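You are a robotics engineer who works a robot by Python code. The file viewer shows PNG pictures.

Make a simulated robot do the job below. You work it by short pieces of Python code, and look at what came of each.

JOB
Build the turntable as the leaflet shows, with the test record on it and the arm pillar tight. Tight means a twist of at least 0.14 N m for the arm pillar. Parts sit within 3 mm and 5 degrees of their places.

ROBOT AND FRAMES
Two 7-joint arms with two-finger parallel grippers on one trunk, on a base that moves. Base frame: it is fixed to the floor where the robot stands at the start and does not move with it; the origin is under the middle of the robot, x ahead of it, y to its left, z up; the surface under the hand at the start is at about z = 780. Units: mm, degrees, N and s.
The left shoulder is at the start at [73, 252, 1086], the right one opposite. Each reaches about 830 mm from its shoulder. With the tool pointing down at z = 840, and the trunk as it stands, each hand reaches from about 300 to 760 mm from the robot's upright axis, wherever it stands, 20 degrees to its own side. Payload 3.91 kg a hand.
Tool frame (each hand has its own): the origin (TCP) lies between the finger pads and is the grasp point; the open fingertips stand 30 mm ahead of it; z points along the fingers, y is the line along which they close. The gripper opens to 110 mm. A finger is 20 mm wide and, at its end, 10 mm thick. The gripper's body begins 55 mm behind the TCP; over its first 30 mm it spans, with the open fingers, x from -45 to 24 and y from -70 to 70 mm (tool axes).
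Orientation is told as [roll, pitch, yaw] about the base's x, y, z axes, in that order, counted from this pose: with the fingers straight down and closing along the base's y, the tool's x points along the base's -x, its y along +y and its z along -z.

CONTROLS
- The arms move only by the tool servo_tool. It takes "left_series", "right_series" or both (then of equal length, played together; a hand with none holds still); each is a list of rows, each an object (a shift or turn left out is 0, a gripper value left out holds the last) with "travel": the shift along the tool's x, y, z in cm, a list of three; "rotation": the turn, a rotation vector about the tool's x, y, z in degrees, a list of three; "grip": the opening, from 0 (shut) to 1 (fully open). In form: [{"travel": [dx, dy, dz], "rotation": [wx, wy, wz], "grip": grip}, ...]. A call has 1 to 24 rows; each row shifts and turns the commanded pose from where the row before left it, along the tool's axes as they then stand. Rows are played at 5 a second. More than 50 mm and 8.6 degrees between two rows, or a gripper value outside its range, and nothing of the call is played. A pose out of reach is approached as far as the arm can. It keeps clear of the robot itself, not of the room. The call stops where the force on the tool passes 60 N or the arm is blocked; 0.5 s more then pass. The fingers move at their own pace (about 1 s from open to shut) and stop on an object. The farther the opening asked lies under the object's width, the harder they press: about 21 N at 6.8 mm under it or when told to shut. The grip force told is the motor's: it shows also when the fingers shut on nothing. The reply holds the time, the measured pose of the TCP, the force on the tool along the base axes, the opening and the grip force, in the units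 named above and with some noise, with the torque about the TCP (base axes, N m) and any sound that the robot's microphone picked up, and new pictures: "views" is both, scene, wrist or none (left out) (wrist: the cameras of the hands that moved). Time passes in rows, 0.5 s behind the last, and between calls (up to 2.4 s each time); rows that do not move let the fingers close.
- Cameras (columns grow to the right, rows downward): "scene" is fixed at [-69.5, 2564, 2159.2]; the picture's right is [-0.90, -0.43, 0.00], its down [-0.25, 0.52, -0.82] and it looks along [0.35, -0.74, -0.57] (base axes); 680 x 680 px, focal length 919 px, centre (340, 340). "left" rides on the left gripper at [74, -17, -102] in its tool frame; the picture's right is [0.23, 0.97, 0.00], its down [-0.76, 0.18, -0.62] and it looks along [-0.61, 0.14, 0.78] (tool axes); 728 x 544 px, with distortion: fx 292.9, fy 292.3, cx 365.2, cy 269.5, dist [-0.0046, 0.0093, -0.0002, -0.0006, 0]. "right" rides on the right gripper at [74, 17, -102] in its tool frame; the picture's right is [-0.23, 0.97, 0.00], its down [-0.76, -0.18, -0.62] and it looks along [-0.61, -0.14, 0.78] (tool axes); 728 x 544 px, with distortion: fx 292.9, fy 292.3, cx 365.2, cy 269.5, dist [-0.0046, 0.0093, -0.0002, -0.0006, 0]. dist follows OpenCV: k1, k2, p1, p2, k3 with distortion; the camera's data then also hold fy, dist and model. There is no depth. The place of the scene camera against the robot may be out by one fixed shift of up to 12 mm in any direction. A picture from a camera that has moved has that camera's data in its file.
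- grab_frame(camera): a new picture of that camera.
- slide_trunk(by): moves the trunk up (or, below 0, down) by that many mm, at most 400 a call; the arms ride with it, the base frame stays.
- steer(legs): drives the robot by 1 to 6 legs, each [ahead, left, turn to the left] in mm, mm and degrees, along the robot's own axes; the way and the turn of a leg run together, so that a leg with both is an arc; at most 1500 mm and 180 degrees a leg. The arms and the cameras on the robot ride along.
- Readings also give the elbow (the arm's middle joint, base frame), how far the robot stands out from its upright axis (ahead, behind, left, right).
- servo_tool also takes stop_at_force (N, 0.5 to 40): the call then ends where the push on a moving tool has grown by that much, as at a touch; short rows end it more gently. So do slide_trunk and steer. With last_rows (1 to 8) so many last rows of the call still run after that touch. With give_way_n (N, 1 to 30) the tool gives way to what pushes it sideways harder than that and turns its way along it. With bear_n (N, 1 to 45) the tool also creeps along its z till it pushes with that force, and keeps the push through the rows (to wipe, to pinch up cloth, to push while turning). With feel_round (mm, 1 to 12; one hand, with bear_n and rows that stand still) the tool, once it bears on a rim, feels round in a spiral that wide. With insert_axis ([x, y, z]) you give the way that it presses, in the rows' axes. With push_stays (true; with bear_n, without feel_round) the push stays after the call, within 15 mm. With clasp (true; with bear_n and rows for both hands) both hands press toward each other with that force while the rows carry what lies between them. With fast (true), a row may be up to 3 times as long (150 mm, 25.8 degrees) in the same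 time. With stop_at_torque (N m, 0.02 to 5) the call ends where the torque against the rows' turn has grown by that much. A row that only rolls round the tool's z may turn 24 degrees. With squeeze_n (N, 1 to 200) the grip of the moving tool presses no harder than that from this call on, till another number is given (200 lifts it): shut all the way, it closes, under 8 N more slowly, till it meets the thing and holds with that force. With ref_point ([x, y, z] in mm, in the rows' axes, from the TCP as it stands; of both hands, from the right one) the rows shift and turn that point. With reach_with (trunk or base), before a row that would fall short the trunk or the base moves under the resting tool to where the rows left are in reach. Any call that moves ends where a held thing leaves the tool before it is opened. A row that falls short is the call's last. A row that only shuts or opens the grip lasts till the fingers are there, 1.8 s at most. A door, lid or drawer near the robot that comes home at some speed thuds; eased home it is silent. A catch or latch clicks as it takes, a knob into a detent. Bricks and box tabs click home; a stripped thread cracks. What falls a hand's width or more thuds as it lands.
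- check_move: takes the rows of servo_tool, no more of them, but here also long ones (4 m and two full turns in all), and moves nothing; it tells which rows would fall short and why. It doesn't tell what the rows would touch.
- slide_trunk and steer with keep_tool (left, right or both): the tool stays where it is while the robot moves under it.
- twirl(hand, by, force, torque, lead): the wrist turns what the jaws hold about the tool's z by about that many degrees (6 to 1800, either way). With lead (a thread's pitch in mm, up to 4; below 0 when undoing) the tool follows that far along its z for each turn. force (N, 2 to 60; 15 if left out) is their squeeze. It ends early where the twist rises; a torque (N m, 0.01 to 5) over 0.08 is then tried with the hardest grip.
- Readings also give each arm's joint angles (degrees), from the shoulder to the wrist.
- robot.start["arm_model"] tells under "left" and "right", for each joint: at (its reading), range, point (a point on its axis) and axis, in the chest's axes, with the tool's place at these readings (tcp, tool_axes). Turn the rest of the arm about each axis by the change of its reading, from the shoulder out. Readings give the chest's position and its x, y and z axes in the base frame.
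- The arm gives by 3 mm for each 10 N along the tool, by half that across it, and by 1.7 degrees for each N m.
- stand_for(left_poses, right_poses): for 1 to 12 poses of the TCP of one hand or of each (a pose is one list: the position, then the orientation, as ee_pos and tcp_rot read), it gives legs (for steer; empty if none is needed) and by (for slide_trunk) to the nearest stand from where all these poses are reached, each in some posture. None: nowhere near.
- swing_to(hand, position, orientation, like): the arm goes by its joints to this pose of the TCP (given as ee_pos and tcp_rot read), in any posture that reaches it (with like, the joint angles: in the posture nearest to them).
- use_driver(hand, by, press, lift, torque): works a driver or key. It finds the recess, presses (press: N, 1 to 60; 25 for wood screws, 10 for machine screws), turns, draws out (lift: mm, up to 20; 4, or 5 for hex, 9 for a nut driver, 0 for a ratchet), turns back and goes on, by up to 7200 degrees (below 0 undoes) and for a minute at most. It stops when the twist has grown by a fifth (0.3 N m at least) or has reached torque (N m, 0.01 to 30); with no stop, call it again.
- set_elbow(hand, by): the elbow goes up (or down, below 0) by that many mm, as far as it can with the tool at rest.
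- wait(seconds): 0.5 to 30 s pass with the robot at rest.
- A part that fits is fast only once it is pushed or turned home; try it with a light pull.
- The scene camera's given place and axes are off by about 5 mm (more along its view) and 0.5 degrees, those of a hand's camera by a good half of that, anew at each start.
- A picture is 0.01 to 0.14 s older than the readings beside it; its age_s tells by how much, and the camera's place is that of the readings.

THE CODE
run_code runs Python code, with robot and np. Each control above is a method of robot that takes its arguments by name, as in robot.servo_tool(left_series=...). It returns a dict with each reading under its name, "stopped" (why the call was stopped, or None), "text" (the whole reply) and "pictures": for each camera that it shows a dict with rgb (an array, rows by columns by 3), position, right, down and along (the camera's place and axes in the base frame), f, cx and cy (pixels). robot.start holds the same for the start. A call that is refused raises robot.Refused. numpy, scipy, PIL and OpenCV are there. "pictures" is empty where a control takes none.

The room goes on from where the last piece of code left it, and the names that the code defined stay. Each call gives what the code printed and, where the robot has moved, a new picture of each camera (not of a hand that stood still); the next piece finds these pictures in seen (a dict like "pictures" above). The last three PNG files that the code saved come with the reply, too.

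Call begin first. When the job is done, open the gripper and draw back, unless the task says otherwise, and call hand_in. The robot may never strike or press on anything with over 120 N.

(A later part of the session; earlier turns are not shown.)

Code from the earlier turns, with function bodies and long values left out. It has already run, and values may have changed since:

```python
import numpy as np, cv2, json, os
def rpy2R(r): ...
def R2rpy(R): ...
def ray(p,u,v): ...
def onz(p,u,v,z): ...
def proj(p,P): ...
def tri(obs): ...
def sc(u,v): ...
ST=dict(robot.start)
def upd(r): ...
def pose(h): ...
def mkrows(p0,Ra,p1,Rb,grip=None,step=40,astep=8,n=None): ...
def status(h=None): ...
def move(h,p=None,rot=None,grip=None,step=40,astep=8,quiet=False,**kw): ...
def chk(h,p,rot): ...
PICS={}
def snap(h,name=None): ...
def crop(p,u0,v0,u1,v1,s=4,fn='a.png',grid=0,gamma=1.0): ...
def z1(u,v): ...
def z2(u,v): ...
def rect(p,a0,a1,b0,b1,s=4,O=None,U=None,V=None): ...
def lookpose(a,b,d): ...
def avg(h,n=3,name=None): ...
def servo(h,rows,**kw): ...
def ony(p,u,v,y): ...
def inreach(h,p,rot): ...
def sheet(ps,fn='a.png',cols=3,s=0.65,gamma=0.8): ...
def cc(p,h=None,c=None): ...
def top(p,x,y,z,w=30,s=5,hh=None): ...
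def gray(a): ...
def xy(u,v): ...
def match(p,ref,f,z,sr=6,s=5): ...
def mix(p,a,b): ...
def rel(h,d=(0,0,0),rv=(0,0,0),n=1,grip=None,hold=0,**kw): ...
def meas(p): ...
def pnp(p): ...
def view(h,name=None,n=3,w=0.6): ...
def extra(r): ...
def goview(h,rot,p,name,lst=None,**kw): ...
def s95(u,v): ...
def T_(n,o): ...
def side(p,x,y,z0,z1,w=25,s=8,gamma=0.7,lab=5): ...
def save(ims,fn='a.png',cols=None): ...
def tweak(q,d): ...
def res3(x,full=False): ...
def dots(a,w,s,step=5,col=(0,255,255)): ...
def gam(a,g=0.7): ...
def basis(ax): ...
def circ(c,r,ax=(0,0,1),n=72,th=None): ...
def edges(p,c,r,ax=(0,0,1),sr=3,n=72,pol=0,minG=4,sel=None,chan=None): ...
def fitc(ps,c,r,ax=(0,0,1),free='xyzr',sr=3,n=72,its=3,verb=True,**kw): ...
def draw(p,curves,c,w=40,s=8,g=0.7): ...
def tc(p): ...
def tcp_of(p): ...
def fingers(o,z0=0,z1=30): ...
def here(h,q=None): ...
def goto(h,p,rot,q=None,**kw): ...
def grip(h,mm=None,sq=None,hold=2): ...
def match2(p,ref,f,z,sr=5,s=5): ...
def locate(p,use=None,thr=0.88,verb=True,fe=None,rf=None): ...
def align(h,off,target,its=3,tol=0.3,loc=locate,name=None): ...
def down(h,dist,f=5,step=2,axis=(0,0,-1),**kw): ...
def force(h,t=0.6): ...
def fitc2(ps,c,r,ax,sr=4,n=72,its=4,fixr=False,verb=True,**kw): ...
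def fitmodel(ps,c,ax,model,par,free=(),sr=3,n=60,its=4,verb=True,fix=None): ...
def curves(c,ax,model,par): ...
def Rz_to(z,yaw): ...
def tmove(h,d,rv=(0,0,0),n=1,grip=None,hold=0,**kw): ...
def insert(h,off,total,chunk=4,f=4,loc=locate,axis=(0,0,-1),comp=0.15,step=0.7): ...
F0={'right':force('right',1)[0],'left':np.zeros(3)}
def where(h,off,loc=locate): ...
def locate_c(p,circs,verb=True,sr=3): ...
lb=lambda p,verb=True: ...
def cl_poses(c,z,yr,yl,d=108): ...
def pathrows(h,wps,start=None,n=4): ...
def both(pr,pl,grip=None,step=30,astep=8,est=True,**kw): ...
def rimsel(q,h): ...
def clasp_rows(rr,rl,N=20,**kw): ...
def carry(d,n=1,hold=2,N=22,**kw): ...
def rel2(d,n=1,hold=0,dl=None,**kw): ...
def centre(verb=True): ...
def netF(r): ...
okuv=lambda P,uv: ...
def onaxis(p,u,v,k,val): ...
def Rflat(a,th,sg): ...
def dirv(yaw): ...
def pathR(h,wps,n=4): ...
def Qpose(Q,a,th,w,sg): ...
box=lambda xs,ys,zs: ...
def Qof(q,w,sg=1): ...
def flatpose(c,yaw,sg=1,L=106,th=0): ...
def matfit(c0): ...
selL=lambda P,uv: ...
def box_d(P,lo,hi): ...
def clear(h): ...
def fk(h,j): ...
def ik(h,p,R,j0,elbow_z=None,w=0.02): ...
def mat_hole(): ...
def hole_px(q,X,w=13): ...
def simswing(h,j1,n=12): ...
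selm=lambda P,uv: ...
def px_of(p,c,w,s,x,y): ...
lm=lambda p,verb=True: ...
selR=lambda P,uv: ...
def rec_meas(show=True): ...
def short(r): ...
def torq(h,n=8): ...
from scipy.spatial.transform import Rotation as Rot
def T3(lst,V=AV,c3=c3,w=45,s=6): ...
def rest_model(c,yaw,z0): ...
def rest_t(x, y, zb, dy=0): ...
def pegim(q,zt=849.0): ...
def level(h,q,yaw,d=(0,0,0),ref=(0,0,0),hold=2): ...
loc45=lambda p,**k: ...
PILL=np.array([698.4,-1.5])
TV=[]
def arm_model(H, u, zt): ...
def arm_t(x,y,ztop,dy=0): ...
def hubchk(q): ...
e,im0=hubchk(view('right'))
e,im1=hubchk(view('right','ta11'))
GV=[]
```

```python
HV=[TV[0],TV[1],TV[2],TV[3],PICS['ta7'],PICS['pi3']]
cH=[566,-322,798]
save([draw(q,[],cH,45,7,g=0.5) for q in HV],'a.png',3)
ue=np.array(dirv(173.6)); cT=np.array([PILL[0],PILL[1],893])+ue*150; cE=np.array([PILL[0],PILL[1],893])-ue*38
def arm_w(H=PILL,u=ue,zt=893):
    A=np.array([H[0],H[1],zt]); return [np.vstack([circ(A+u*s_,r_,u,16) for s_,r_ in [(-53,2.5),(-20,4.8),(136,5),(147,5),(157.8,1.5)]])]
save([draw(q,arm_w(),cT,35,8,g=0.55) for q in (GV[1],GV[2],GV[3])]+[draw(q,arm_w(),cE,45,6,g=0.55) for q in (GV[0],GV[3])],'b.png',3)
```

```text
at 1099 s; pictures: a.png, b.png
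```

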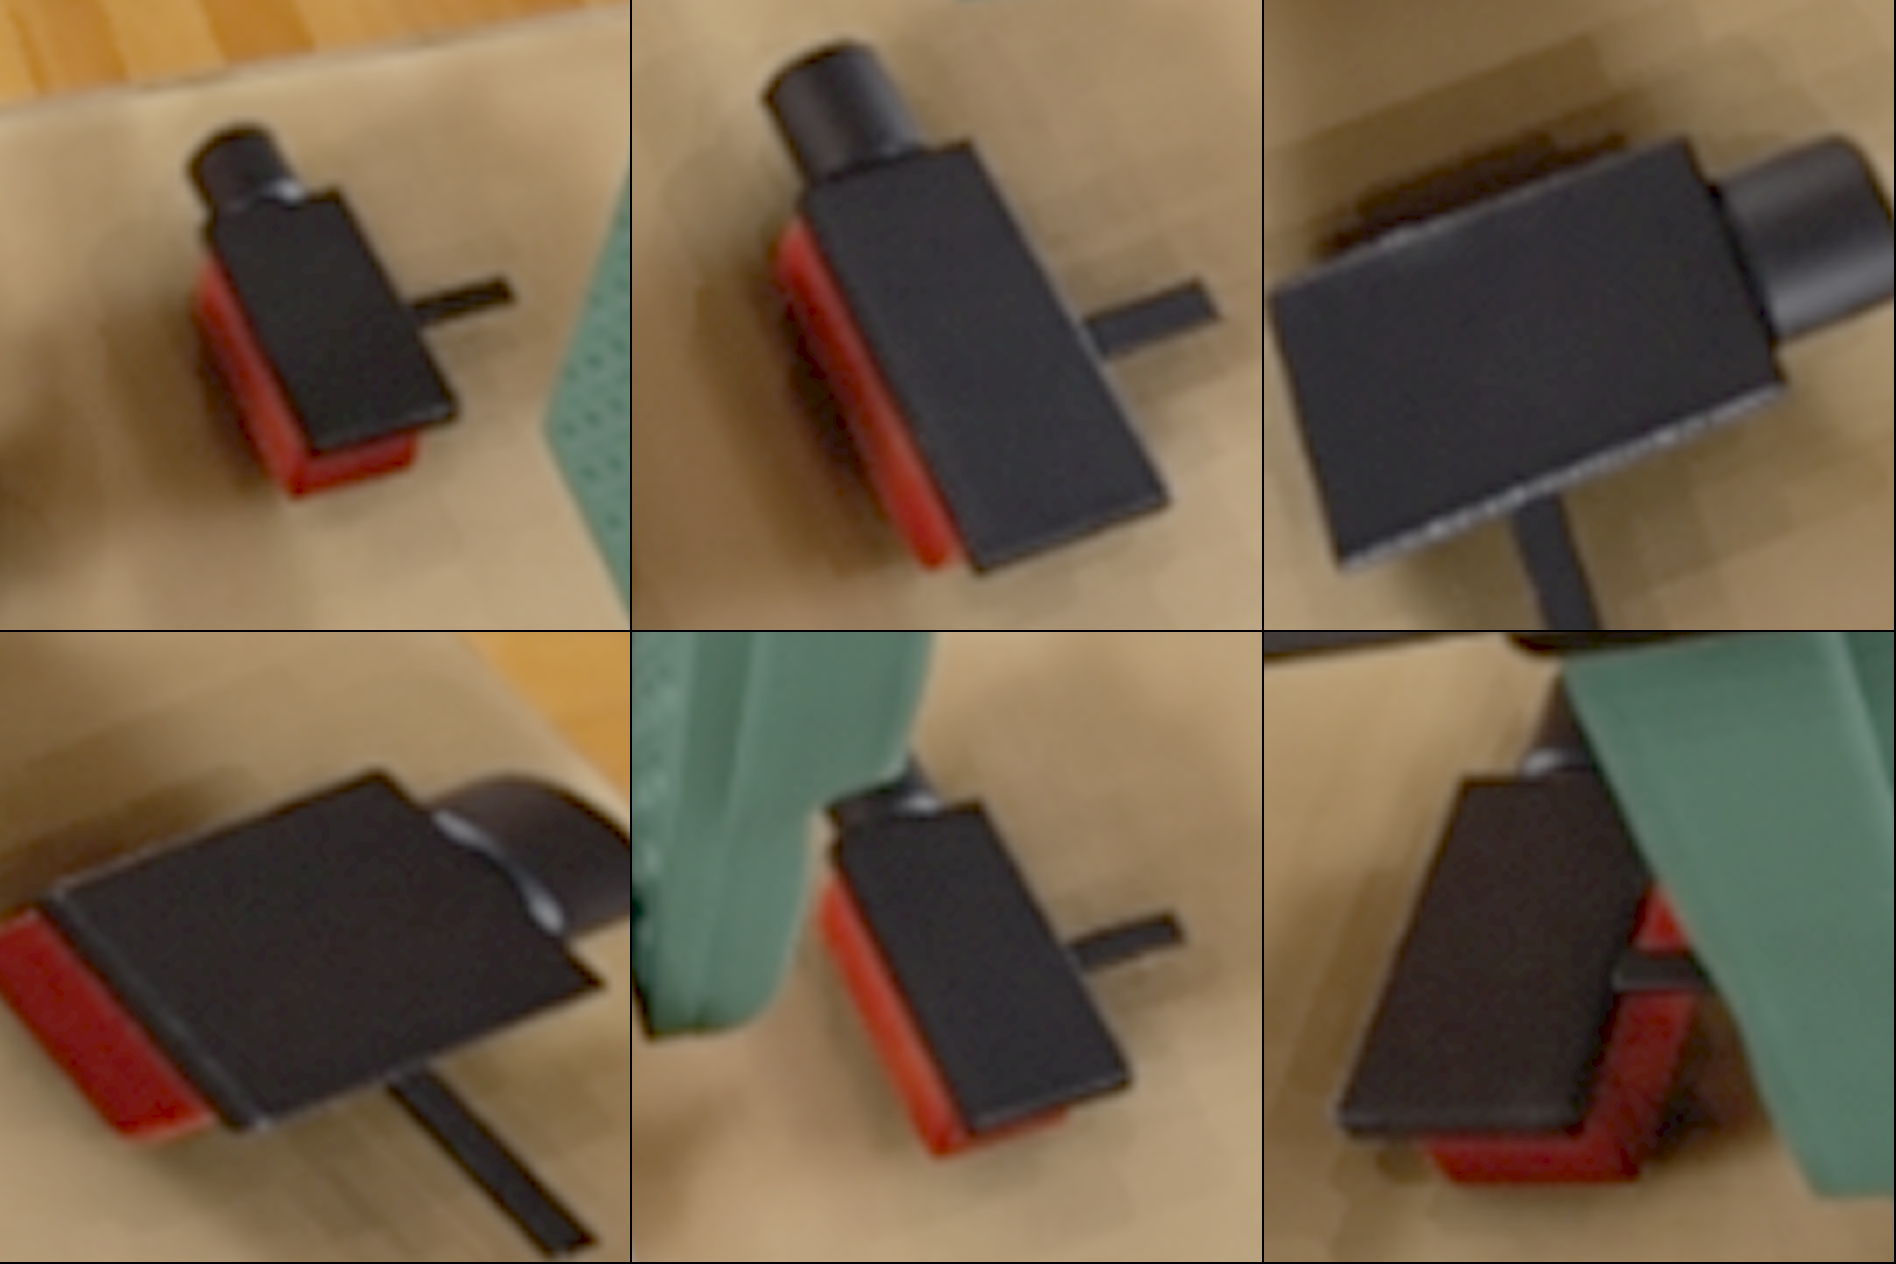

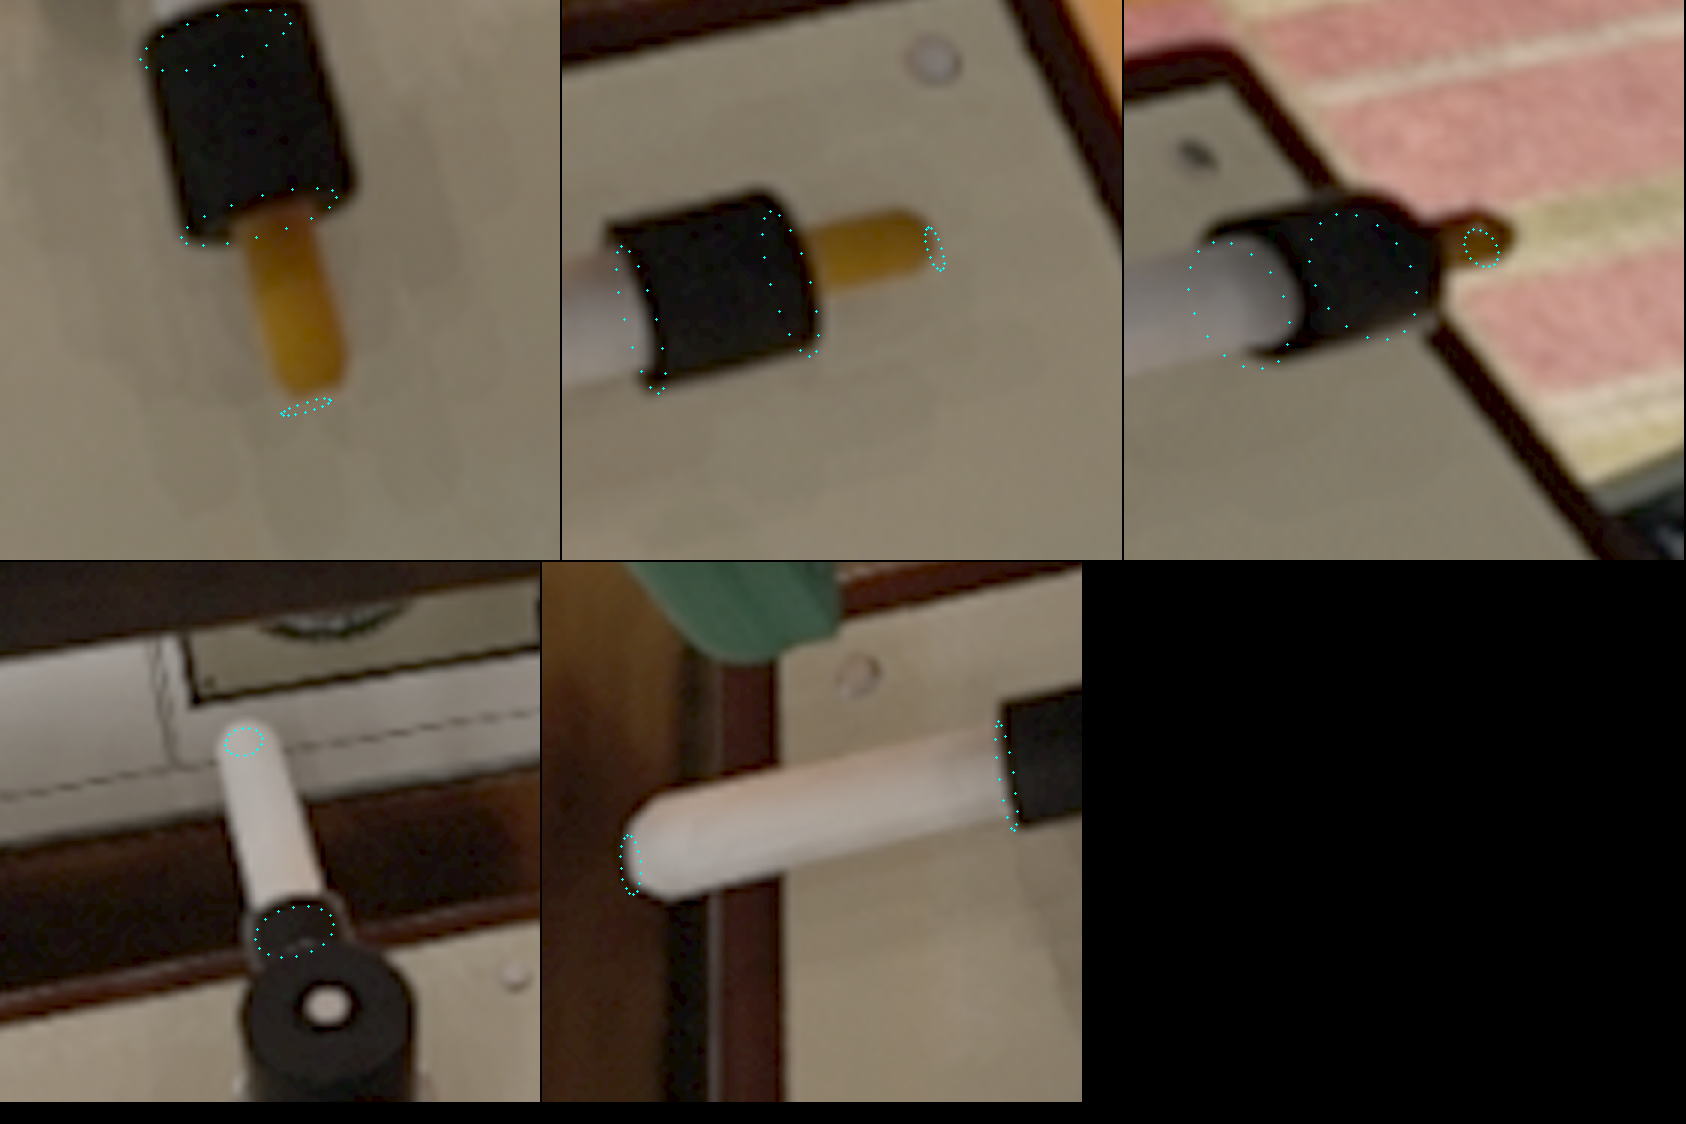

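```python
TT=lambda l: T3(l,HV,cH,45,7)
F1=TT([(0,(315,442)),(1,(348,568)),(2,(8,298)),(3,(55,261)),(4,(343,491)),(5,(78,473))])
F2=TT([(0,(456,405)),(1,(536,497)),(2,(78,563)),(3,(255,490)),(4,(498,443)),(5,(316,468))])
R1=TT([(0,(208,232)),(1,(171,197)),(2,(421,138)),(3,(378,138)),(4,(203,213)),(5,(199,146))])
R2=TT([(0,(338,190)),(1,(336,142)),(2,(519,385)),(3,(603,353)),(4,(346,168))])
FL=TT([(0,(510,290)),(1,(580,298)),(3,(575,618)),(4,(548,293))])
hd_=(R1+R2)/2-(F1+F2)/2; print('len',np.linalg.norm(hd_),'dir',np.degrees(np.arctan2(hd_[1],hd_[0])),'slope',hd_[2],'w',np.linalg.norm(F1-F2),np.linalg.norm(R1-R2))
TIP=T3([(0,(310,393)),(1,(366,240)),(2,(372,232))],[GV[1],GV[2],GV[3]],cT,35,8)
END=T3([(0,(245,178)),(1,(88,296))],[GV[0],GV[3]],cE,45,6)
d=END-TIP; print(np.linalg.norm(d),np.degrees(np.arctan2(d[1],d[0])),d[2])
HR=(R1+R2)/2; hu=hd_/np.linalg.norm(hd_); hu[2]=0
def hs_model(O,u,Z=np.array([0,0,1.]),dz=-2.5,r=5.5,Ls=12.5):
    # O: rear edge centre of the plate top; u: toward the socket
    v=np.cross(Z,u); L=33.5; W=8.5
    rectp=np.vstack([np.linspace(a,b,12) for a,b in [(O+v*W,O-v*W),(O-v*W,O-v*W-u*L),(O-v*W-u*L,O+v*W-u*L),(O+v*W-u*L,O+v*W)]])
    return [rectp,circ(O+u*Ls+Z*dz,r,u,32),circ(O+Z*dz,r,u,32)]
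save([draw(q,hs_model(HR,hu),HR,45,7,g=0.5) for q in HV[:4]+[PICS['ar3'],PICS['ar2']]],'a.png',3)
```

```text
[ 575.59 -300.95  804.22] [0.19, 1.36, 1.89, 0.04, 0.7, 1.55]
[ 558.85 -300.25  803.83] [0.5, 0.87, 1.43, 0.22, 0.68, 1.6]
[ 573.83 -333.04  804.34] [1.34, 0.68, 1.68, 0.41, 0.6, 1.49]
[ 556.58 -333.18  802.93] [0.38, 0.76, 0.9, 0.83, 0.31]
[ 545.83 -312.38  803.83] [0.32, 0.45, 0.46, 0.54]
len 32.57327966785983 dir -93.54679647030112 slope -0.39360345573390987 w 16.754721546013226 17.311485617136945
[542.05  15.97 895.22] [0.25, 0.5, 0.33]
[750.86  -7.68 893.51] [0.09, 0.09]
210.14805903010586 -6.460312012817443 -1.7080673011707859
at 1099 s; pictures: a.png
```

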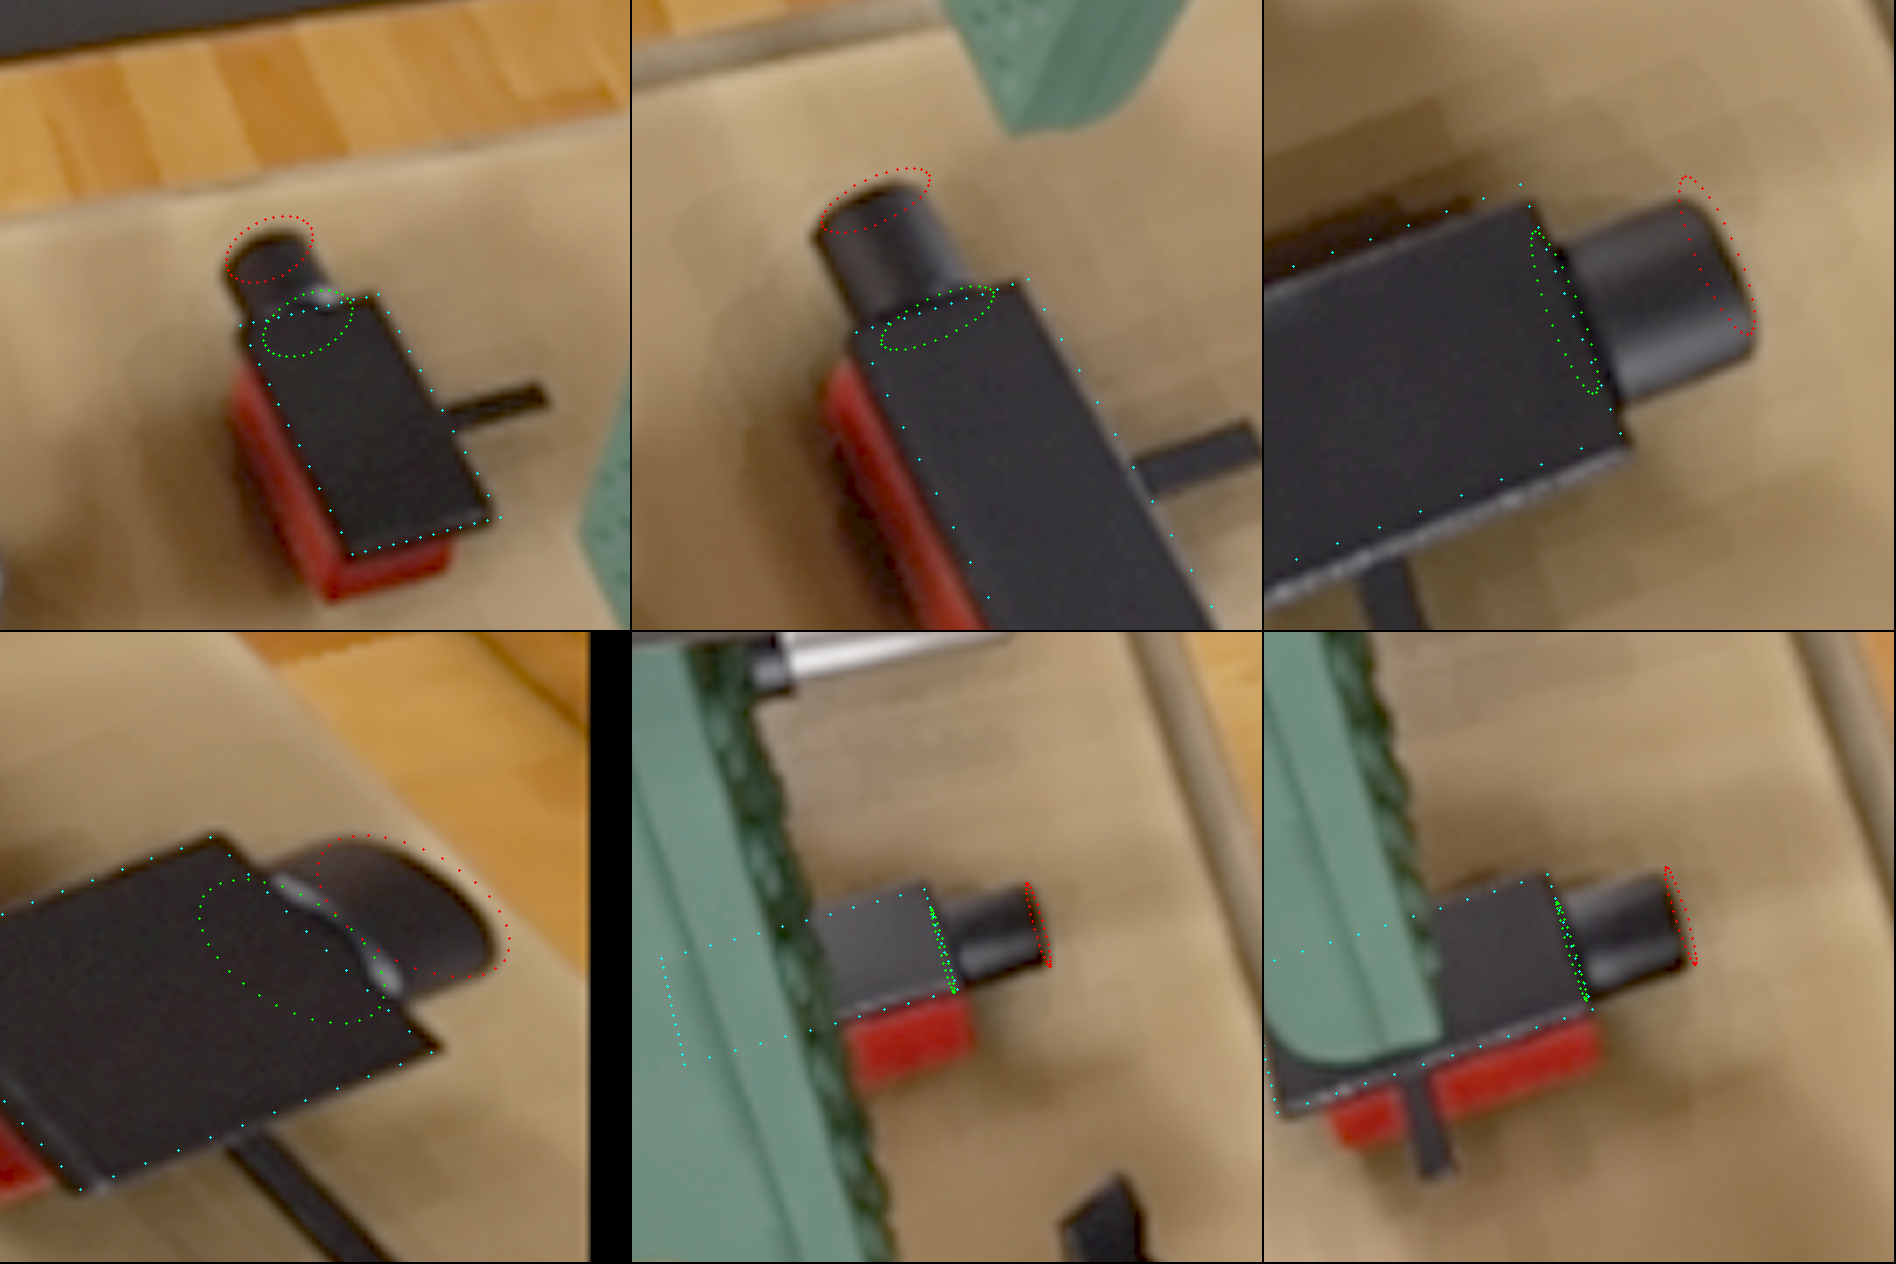

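```python
hy=-92.8; hu=np.array(dirv(hy)); G=HR-hu*6.3; print(G)
move('right',[620,-150,965],[0,0,hy])
grip('right',30)
move('right',[G[0],G[1],900],[0,0,hy])
r=move('right',[G[0],G[1],845],[0,0,hy],step=10)
q=view('right','hs0'); P,R=tcp_of(q); print(P,R2rpy(R))
ZD=np.array([0,0,-1.])
def hs_t(x,y,z,dy=0,dz=-3.5,Ls=12): 
    u=-np.array([np.cos(np.radians(dy)),np.sin(np.radians(dy)),0]); return hs_model(np.array([x,y,z]),u,ZD,dz=dz,Ls=Ls)
save([draw(tc(q),hs_t(-6.3,0,P[2]-803.8)+[np.array([[x_,s_*15,z_] for x_ in(-10,10) for z_ in np.linspace(0,P[2]-793,12) for s_ in (1,-1)])],[0,0,P[2]-803.8],70,7,g=0.5)],'a.png')
```

```text
[ 565.51 -326.82  803.64]
right pos [619.5, -151.3, 967.0] rot [0.0, 0.4, -92.7] F [-0.5, -0.2, -0.6] T [0.0, -0.01, 0.0] open 89.9 gf 0.0 stop None t 1100.5
right pos [620.0, -151.6, 967.3] rot [-0.2, 0.3, -92.7] F [0.3, -0.1, 0.3] T [0.02, -0.01, -0.01] open 30.2 gf 0.0 stop None t 1101.8
right pos [566.7, -326.9, 898.1] rot [0.2, 0.2, -92.7] F [0.1, -0.4, 0.1] T [0.02, -0.01, -0.01] open 30.2 gf 0.1 stop None t 1103.3
right pos [565.8, -325.3, 846.6] rot [-0.1, 0.0, -93.3] F [0.2, 0.1, -0.2] T [-0.01, 0.04, 0.0] open 30.2 gf 0.1 stop None t 1104.8
[ 566.1  -325.37  846.59] [ -0.08  -0.03 -93.22]
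at 1105 s; pictures: scene, right, a.png
```

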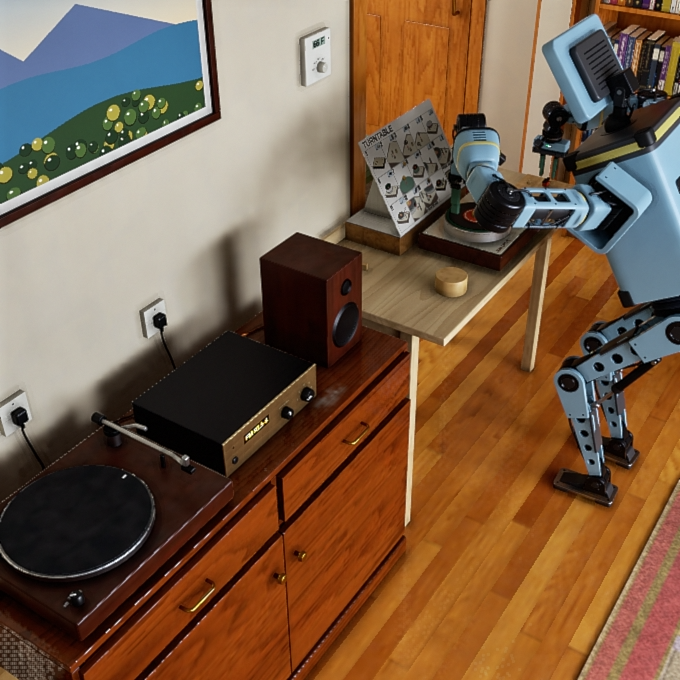

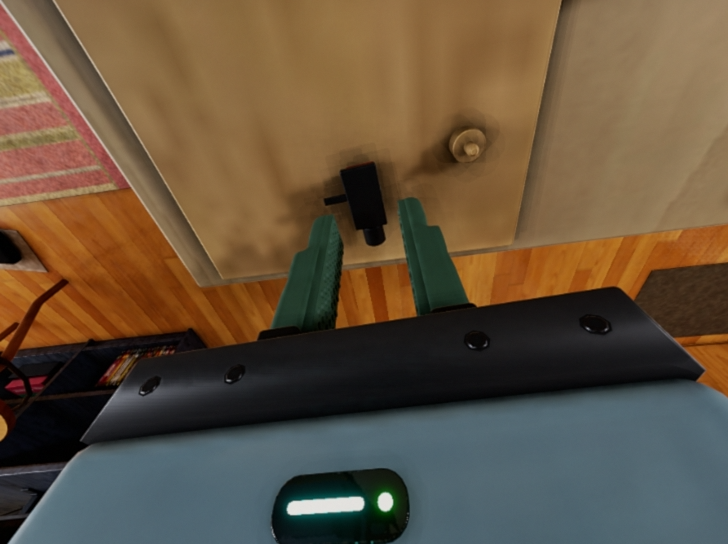

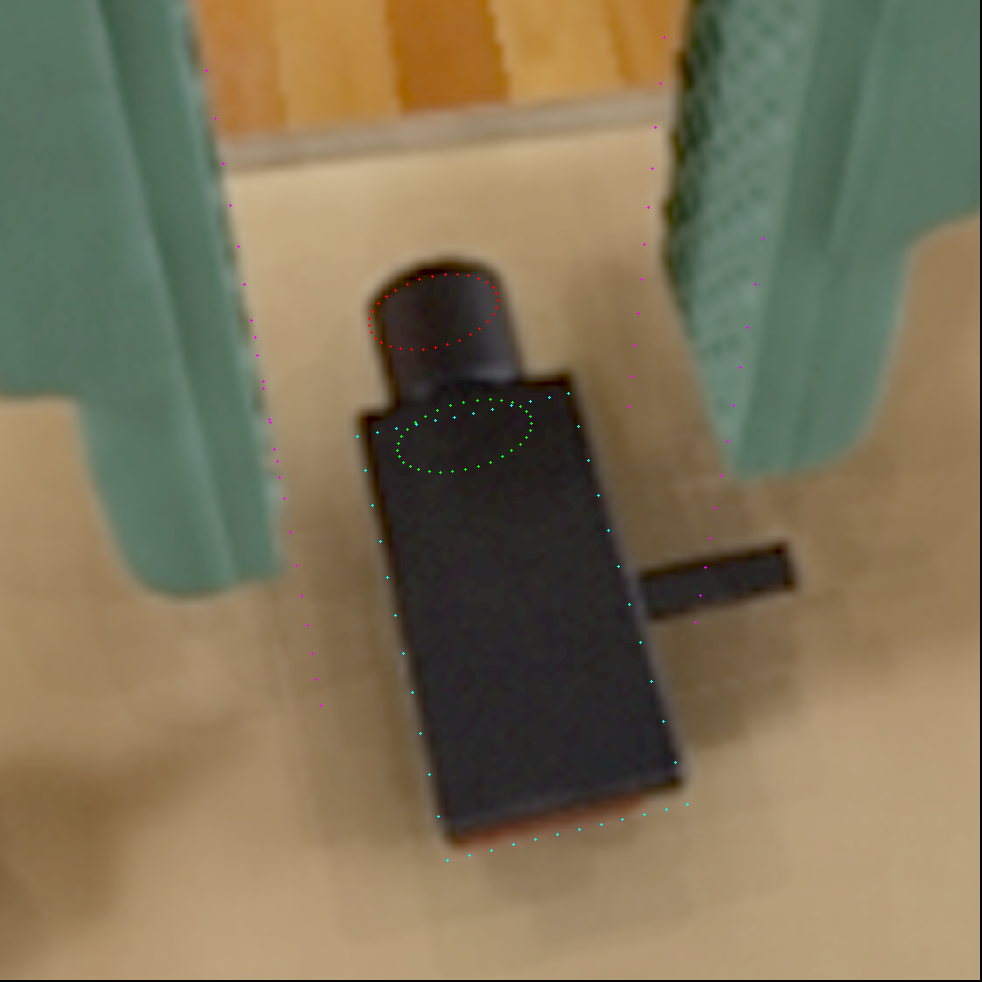

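```python
r=tmove('right',(-1.9,-0.3,P[2]-823),n=6,hold=2,stop_at_force=4); status('right')
q=view('right','hs1'); P,R=tcp_of(q); print(P); ZH=P[2]-803.8
if not r['stopped']:
    grip('right',0,6); grip('right',0,200)
    q2=view('right','hs2')
    r=rel('right',(0,0,10),n=3); r=rel('right',(0,0,60),n=4)
    q3=view('right','hs3')
    save([draw(tc(x),hs_t(-6.3,0,ZH),[0,0,ZH],60,5,g=0.5) for x in (q,q2,q3)],'a.png',3)
```

```text
right pos [564.8, -327.0, 822.5] rot [-0.1, 0.0, -93.3] F [0.2, 0.0, 0.2] T [0.01, -0.01, 0.0] open 30.2 gf 0.1 stop None t 1107.1
[ 565.48 -327.59  822.45]
right pos [564.8, -327.0, 822.8] rot [-0.1, 0.0, -93.3] F [-0.9, 0.8, -0.6] T [-0.01, -0.01, 0.02] open 17.6 gf 5.3 stop None t 1109.5
right pos [564.8, -327.0, 822.8] rot [-0.1, 0.0, -93.3] F [-0.2, 0.5, 0.2] T [0.0, -0.01, -0.04] open 17.0 gf 21.2 stop None t 1110.2
at 1113 s; pictures: scene, right, a.png
```

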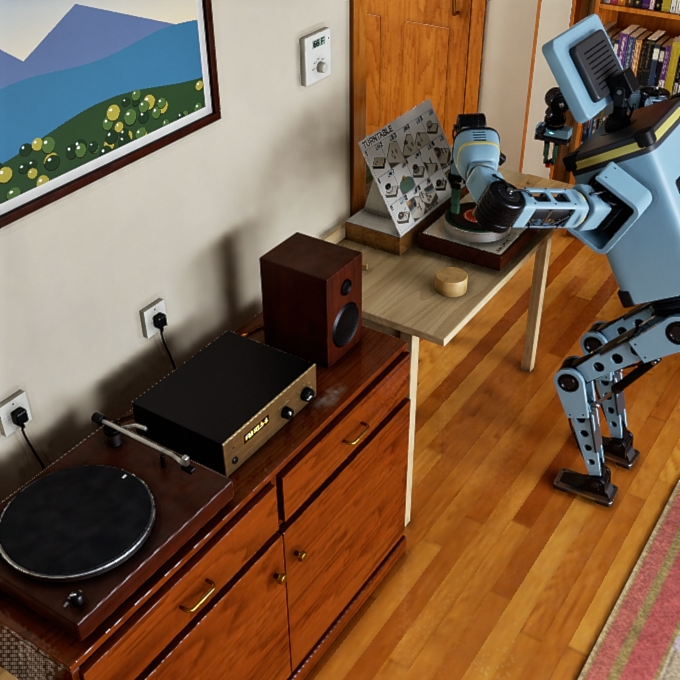

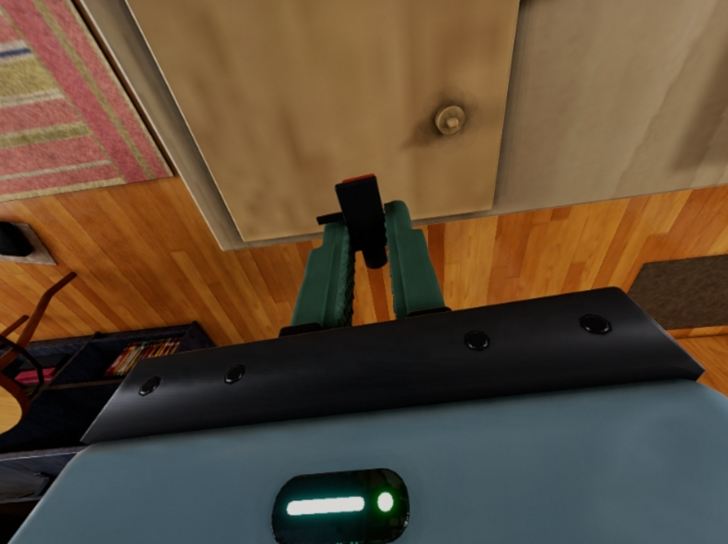

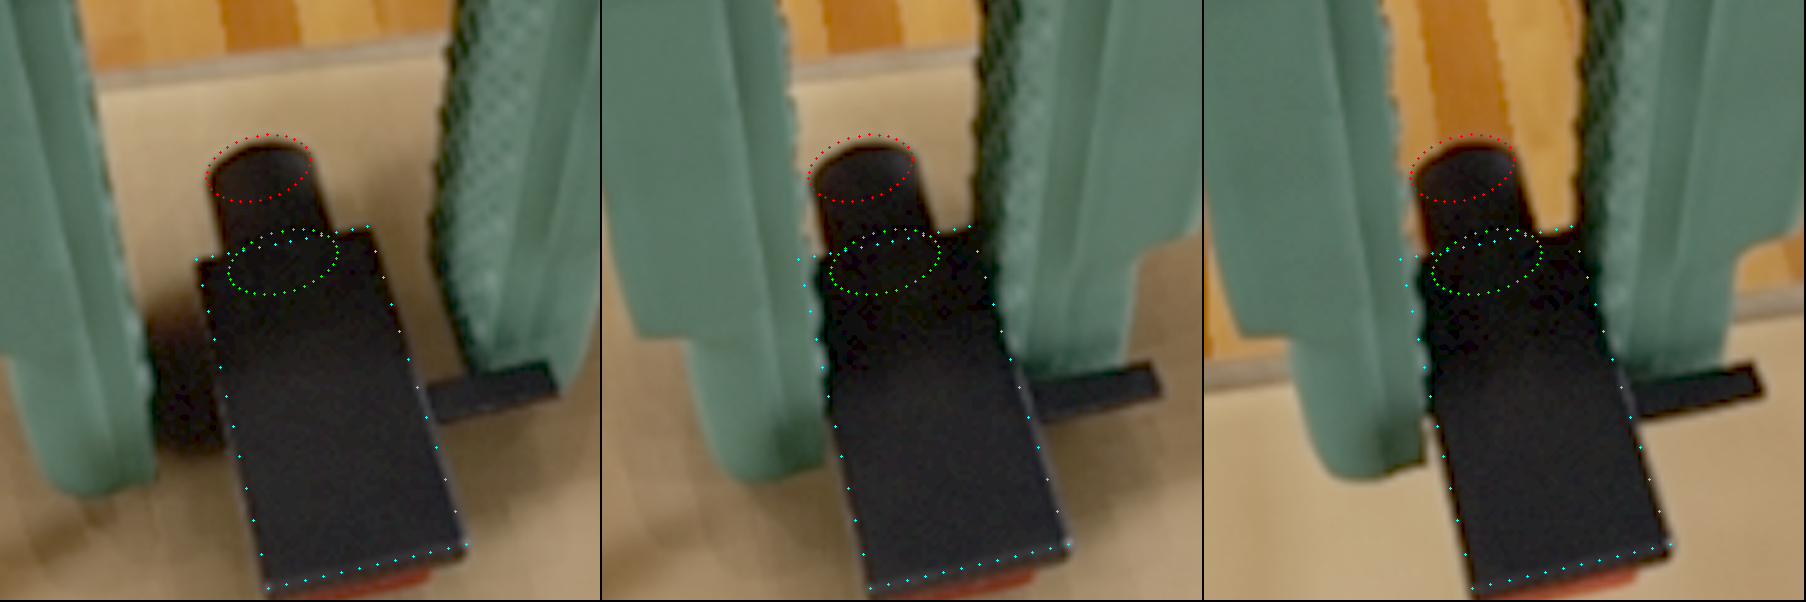

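```python
EXv=np.array(dirv(-6.6)); EYv=np.array(dirv(83.4)); EZ=np.array([0,0,1.])
def watchpose(target,yaw,tilt,off=(-10,0,95)):
    R0=rpy2R([0,0,yaw]); a=-R0[:,1]   # tilt z toward the tool's -x
    Rw=Rot.from_rotvec(np.radians(tilt)*a).as_matrix()@R0
    return np.array(target)-Rw@np.array(off,float),Rw
pw,Rw=watchpose(TIP,-96.6,50); print(pw,Rw[:,2],R2rpy(Rw),'cam',pw+Rw@np.array([74,-17,-102]))
print(robot.check_move(left_series=pathR('left',[(np.array([560,250,1050.]),Rw),(pw+np.array([0,30,30]),Rw),(pw,Rw)]))['text'] if True else '')
print(ik('left',pw,Rw,np.array(ST['left_joint angles'])))
```

```text
[551.15  94.64 948.62] [-0.09 -0.76 -0.64] [  0.  -50.  -96.6] cam [548.71 221.47 957.5 ]
every row is in reach
(array([115.21,  45.95, -85.92, 131.01,  92.27, -42.79,  -7.03]), np.float64(0.00014592732047085283), array([ 547.74,  547.01, 1058.71]))
at 1113 s; pictures: scene
```

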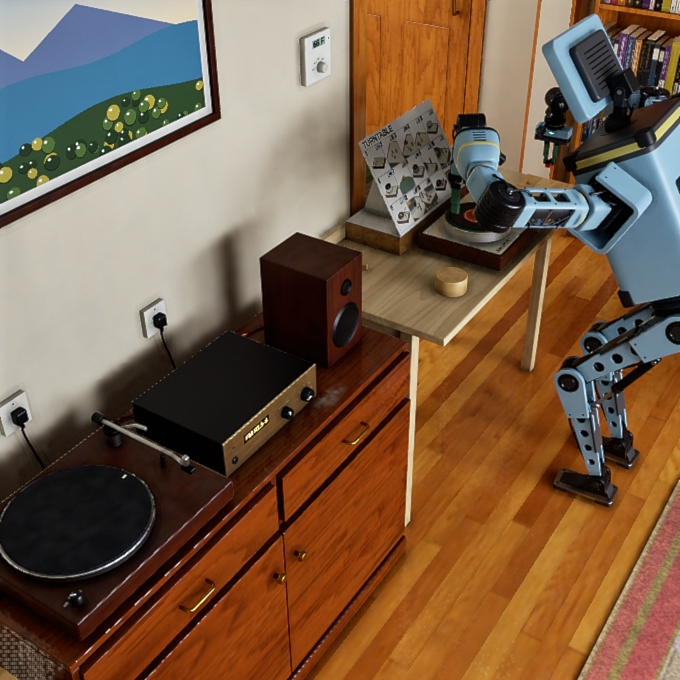

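```python
r=move('left',[560,300,1050],[0,-20,-96.6])
r=move('left',[555,170,1010],[0,-50,-96.6]); clear('left')
r=move('left',list(pw),[0,-50,-96.6],step=15,stop_at_force=8); clear('left')
w0=view('left','wa0')
r=rel('right',(0,0,60),n=3)
r=move('right',[500,-150,960],[0,0,-7])
print(inreach('right',[490,-55,945],[0,0,62]))
goto('right',[490,-55,945],[0,0,62],step=20)
w1=view('left','wa1'); q=view('right','hs4'); P,R=tcp_of(q)
def hs_w(P,R,x=-6.0,y=0,z=ZH,dz=-3.5,Ls=11.7):
    return [ (P[None]+c@R.T) for c in hs_t(x,y,z,dz=dz,Ls=Ls)]
sock=P+R@np.array([-18,0,ZH+3.5])
save([draw(w1,hs_w(P,R),sock,30,12,g=0.4),draw(w1,[],sock,30,12,g=0.4),draw(w0,arm_w(zt=894.5),TIP,30,12,g=0.6)],'a.png',3)
```

```text
left pos [559.4, 301.1, 1051.3] rot [0.0, -20.0, -96.5] F [-0.3, 0.5, 0.9] T [0.01, 0.02, -0.01] open 109.8 gf 0.1 stop None t 1116.2
left pos [554.6, 170.0, 1010.8] rot [0.0, -49.7, -96.5] F [0.7, 0.4, -0.1] T [-0.02, -0.05, 0.01] open 109.8 gf 0.1 stop None t 1117.4
left elbow [ 494.8  612.  1099.6] wrist [ 571.    313.98 1133.69] forearm clearance to table 264.7 joints [122.4, 60.2, -82.4, 133.7, 113.1, -48.4, -21.0]
left pos [550.6, 94.0, 949.7] rot [0.2, -50.3, -96.8] F [0.0, -0.9, 0.0] T [0.02, -0.01, -0.03] open 109.8 gf 0.1 stop None t 1121.8
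left elbow [ 548.7  545.9 1076. ] wrist [ 567.25  239.24 1071.07] forearm clearance to table 233.8 joints [117.3, 45.7, -90.3, 130.8, 91.7, -39.4, -7.0]
right pos [499.1, -149.0, 959.0] rot [-0.2, 0.0, -6.9] F [0.0, -0.6, 0.3] T [0.01, 0.03, -0.02] open 17.0 gf 20.9 stop None t 1126.0
True
right pos [488.5, -56.0, 944.5] rot [0.3, -0.1, 62.4] F [0.2, -0.3, 0.3] T [-0.01, -0.03, 0.01] open 17.0 gf 21.1 stop None t 1128.6
at 1130 s; pictures: scene, right, left
```

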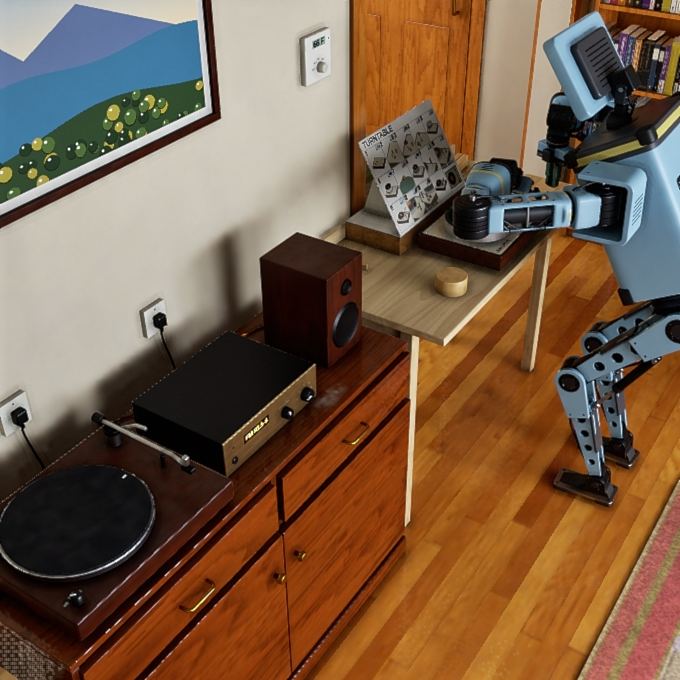

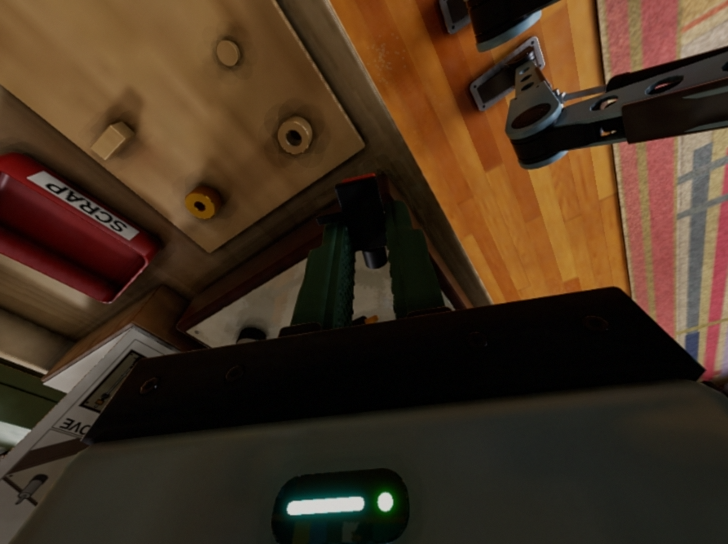

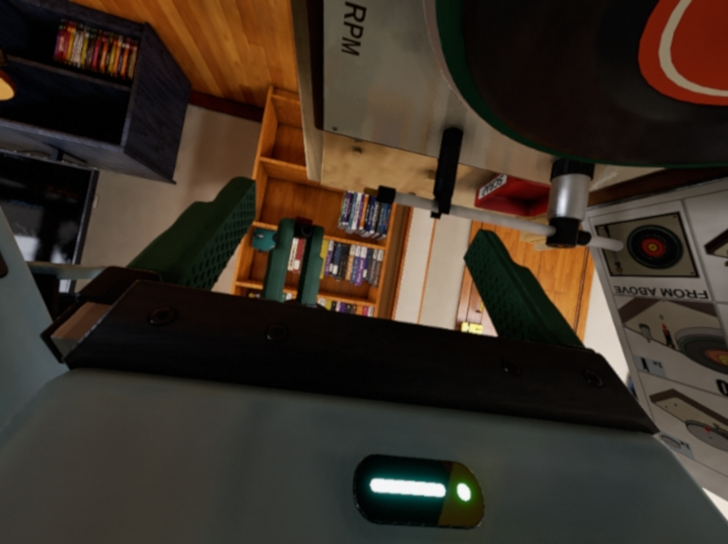

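```python
save([draw(w1,hs_w(P,R),sock,24,12,g=0.4),draw(w1,[],sock,24,12,g=0.4),draw(w0,arm_w(zt=894.5),TIP,24,12,g=0.6)],'b.png',3)
print('ok')
```

```text
ok
at 1130 s; pictures: b.png
```

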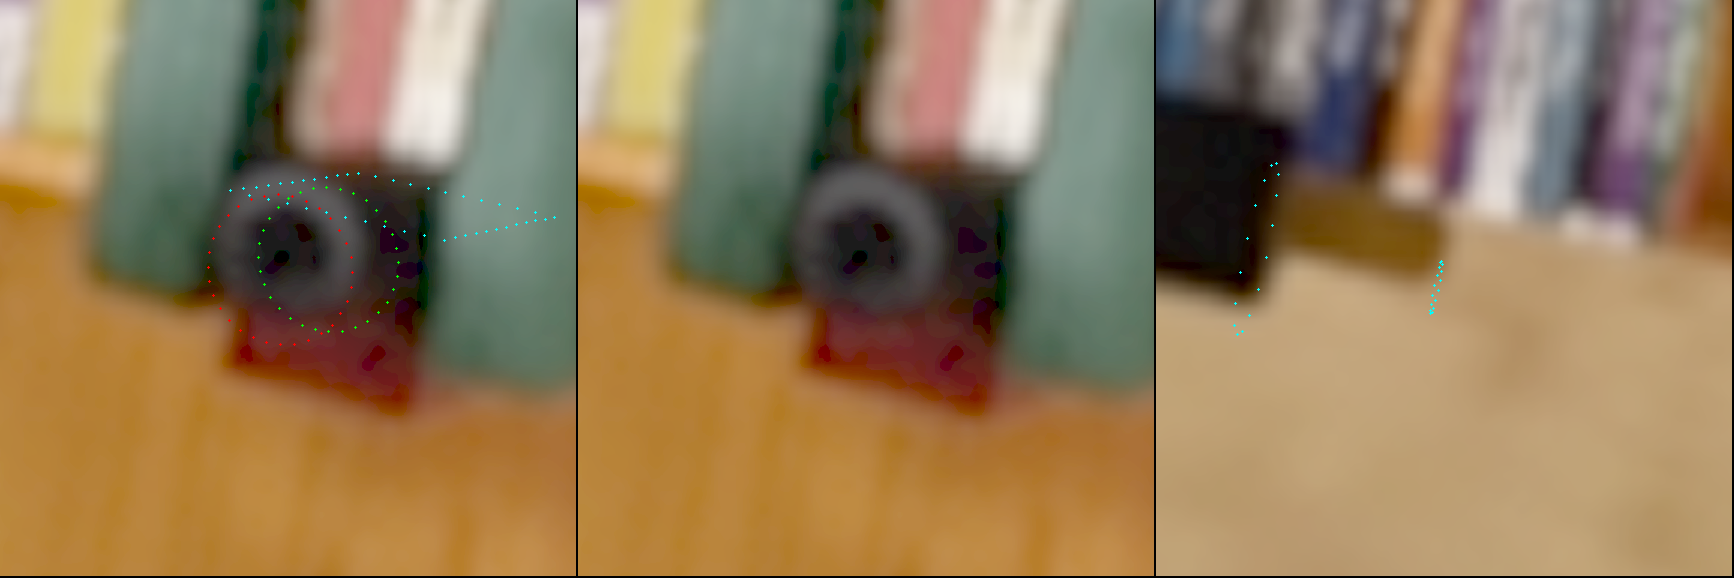

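```python
SOCK=np.array([-17.7,0,ZH+3.5]); ay=-6.5; Ra=rpy2R([0,0,ay]); ua=np.array(dirv(ay))
r=move('right',[490,-45,945],[0,0,ay])
tp=TIP-ua*22-Ra@SOCK
r=move('right',list(tp+[0,0,20]),[0,0,ay],step=20)
r=move('right',list(TIP-ua*10-Ra@SOCK),[0,0,ay],step=6,stop_at_force=5)
def hs_look(name=None):
    w=view('left','wl'); q=view('right',name); P,R=tcp_of(q); S=P+R@SOCK
    print('socket',np.round(S,2),'rot',np.round(R2rpy(R),2))
    mid=(S+TIP)/2
    line=lambda a,b: np.linspace(a,b,40)
    ax=-R[:,0]
    ims=[draw(w,[line(S-ax*12,S+ax*35)],mid,36,12,g=0.5),draw(q,[line(S-ax*12,S+ax*35),circ(S,5.5,ax,24)],mid,36,12,g=0.5)]
    save(ims,'a.png',2); return w,q,S
w,q,S=hs_look('hs5')
```

```text
right pos [491.7, -43.9, 946.6] rot [0.0, 0.0, -6.4] F [0.0, 0.0, 0.4] T [-0.02, 0.02, -0.01] open 17.0 gf 20.9 stop None t 1131.9
right pos [501.8, 20.2, 937.8] rot [0.0, 0.0, -6.3] F [0.4, -0.1, 0.2] T [0.0, -0.02, 0.03] open 17.0 gf 21.2 stop None t 1133.1
right pos [515.2, 18.2, 916.5] rot [0.0, -0.1, -6.7] F [-0.7, 0.5, -0.8] T [-0.01, 0.0, 0.03] open 17.0 gf 20.7 stop None t 1134.6
socket [533.09  16.07 894.61] rot [-0.02 -0.05 -6.71]
at 1136 s; pictures: scene, right, a.png
```

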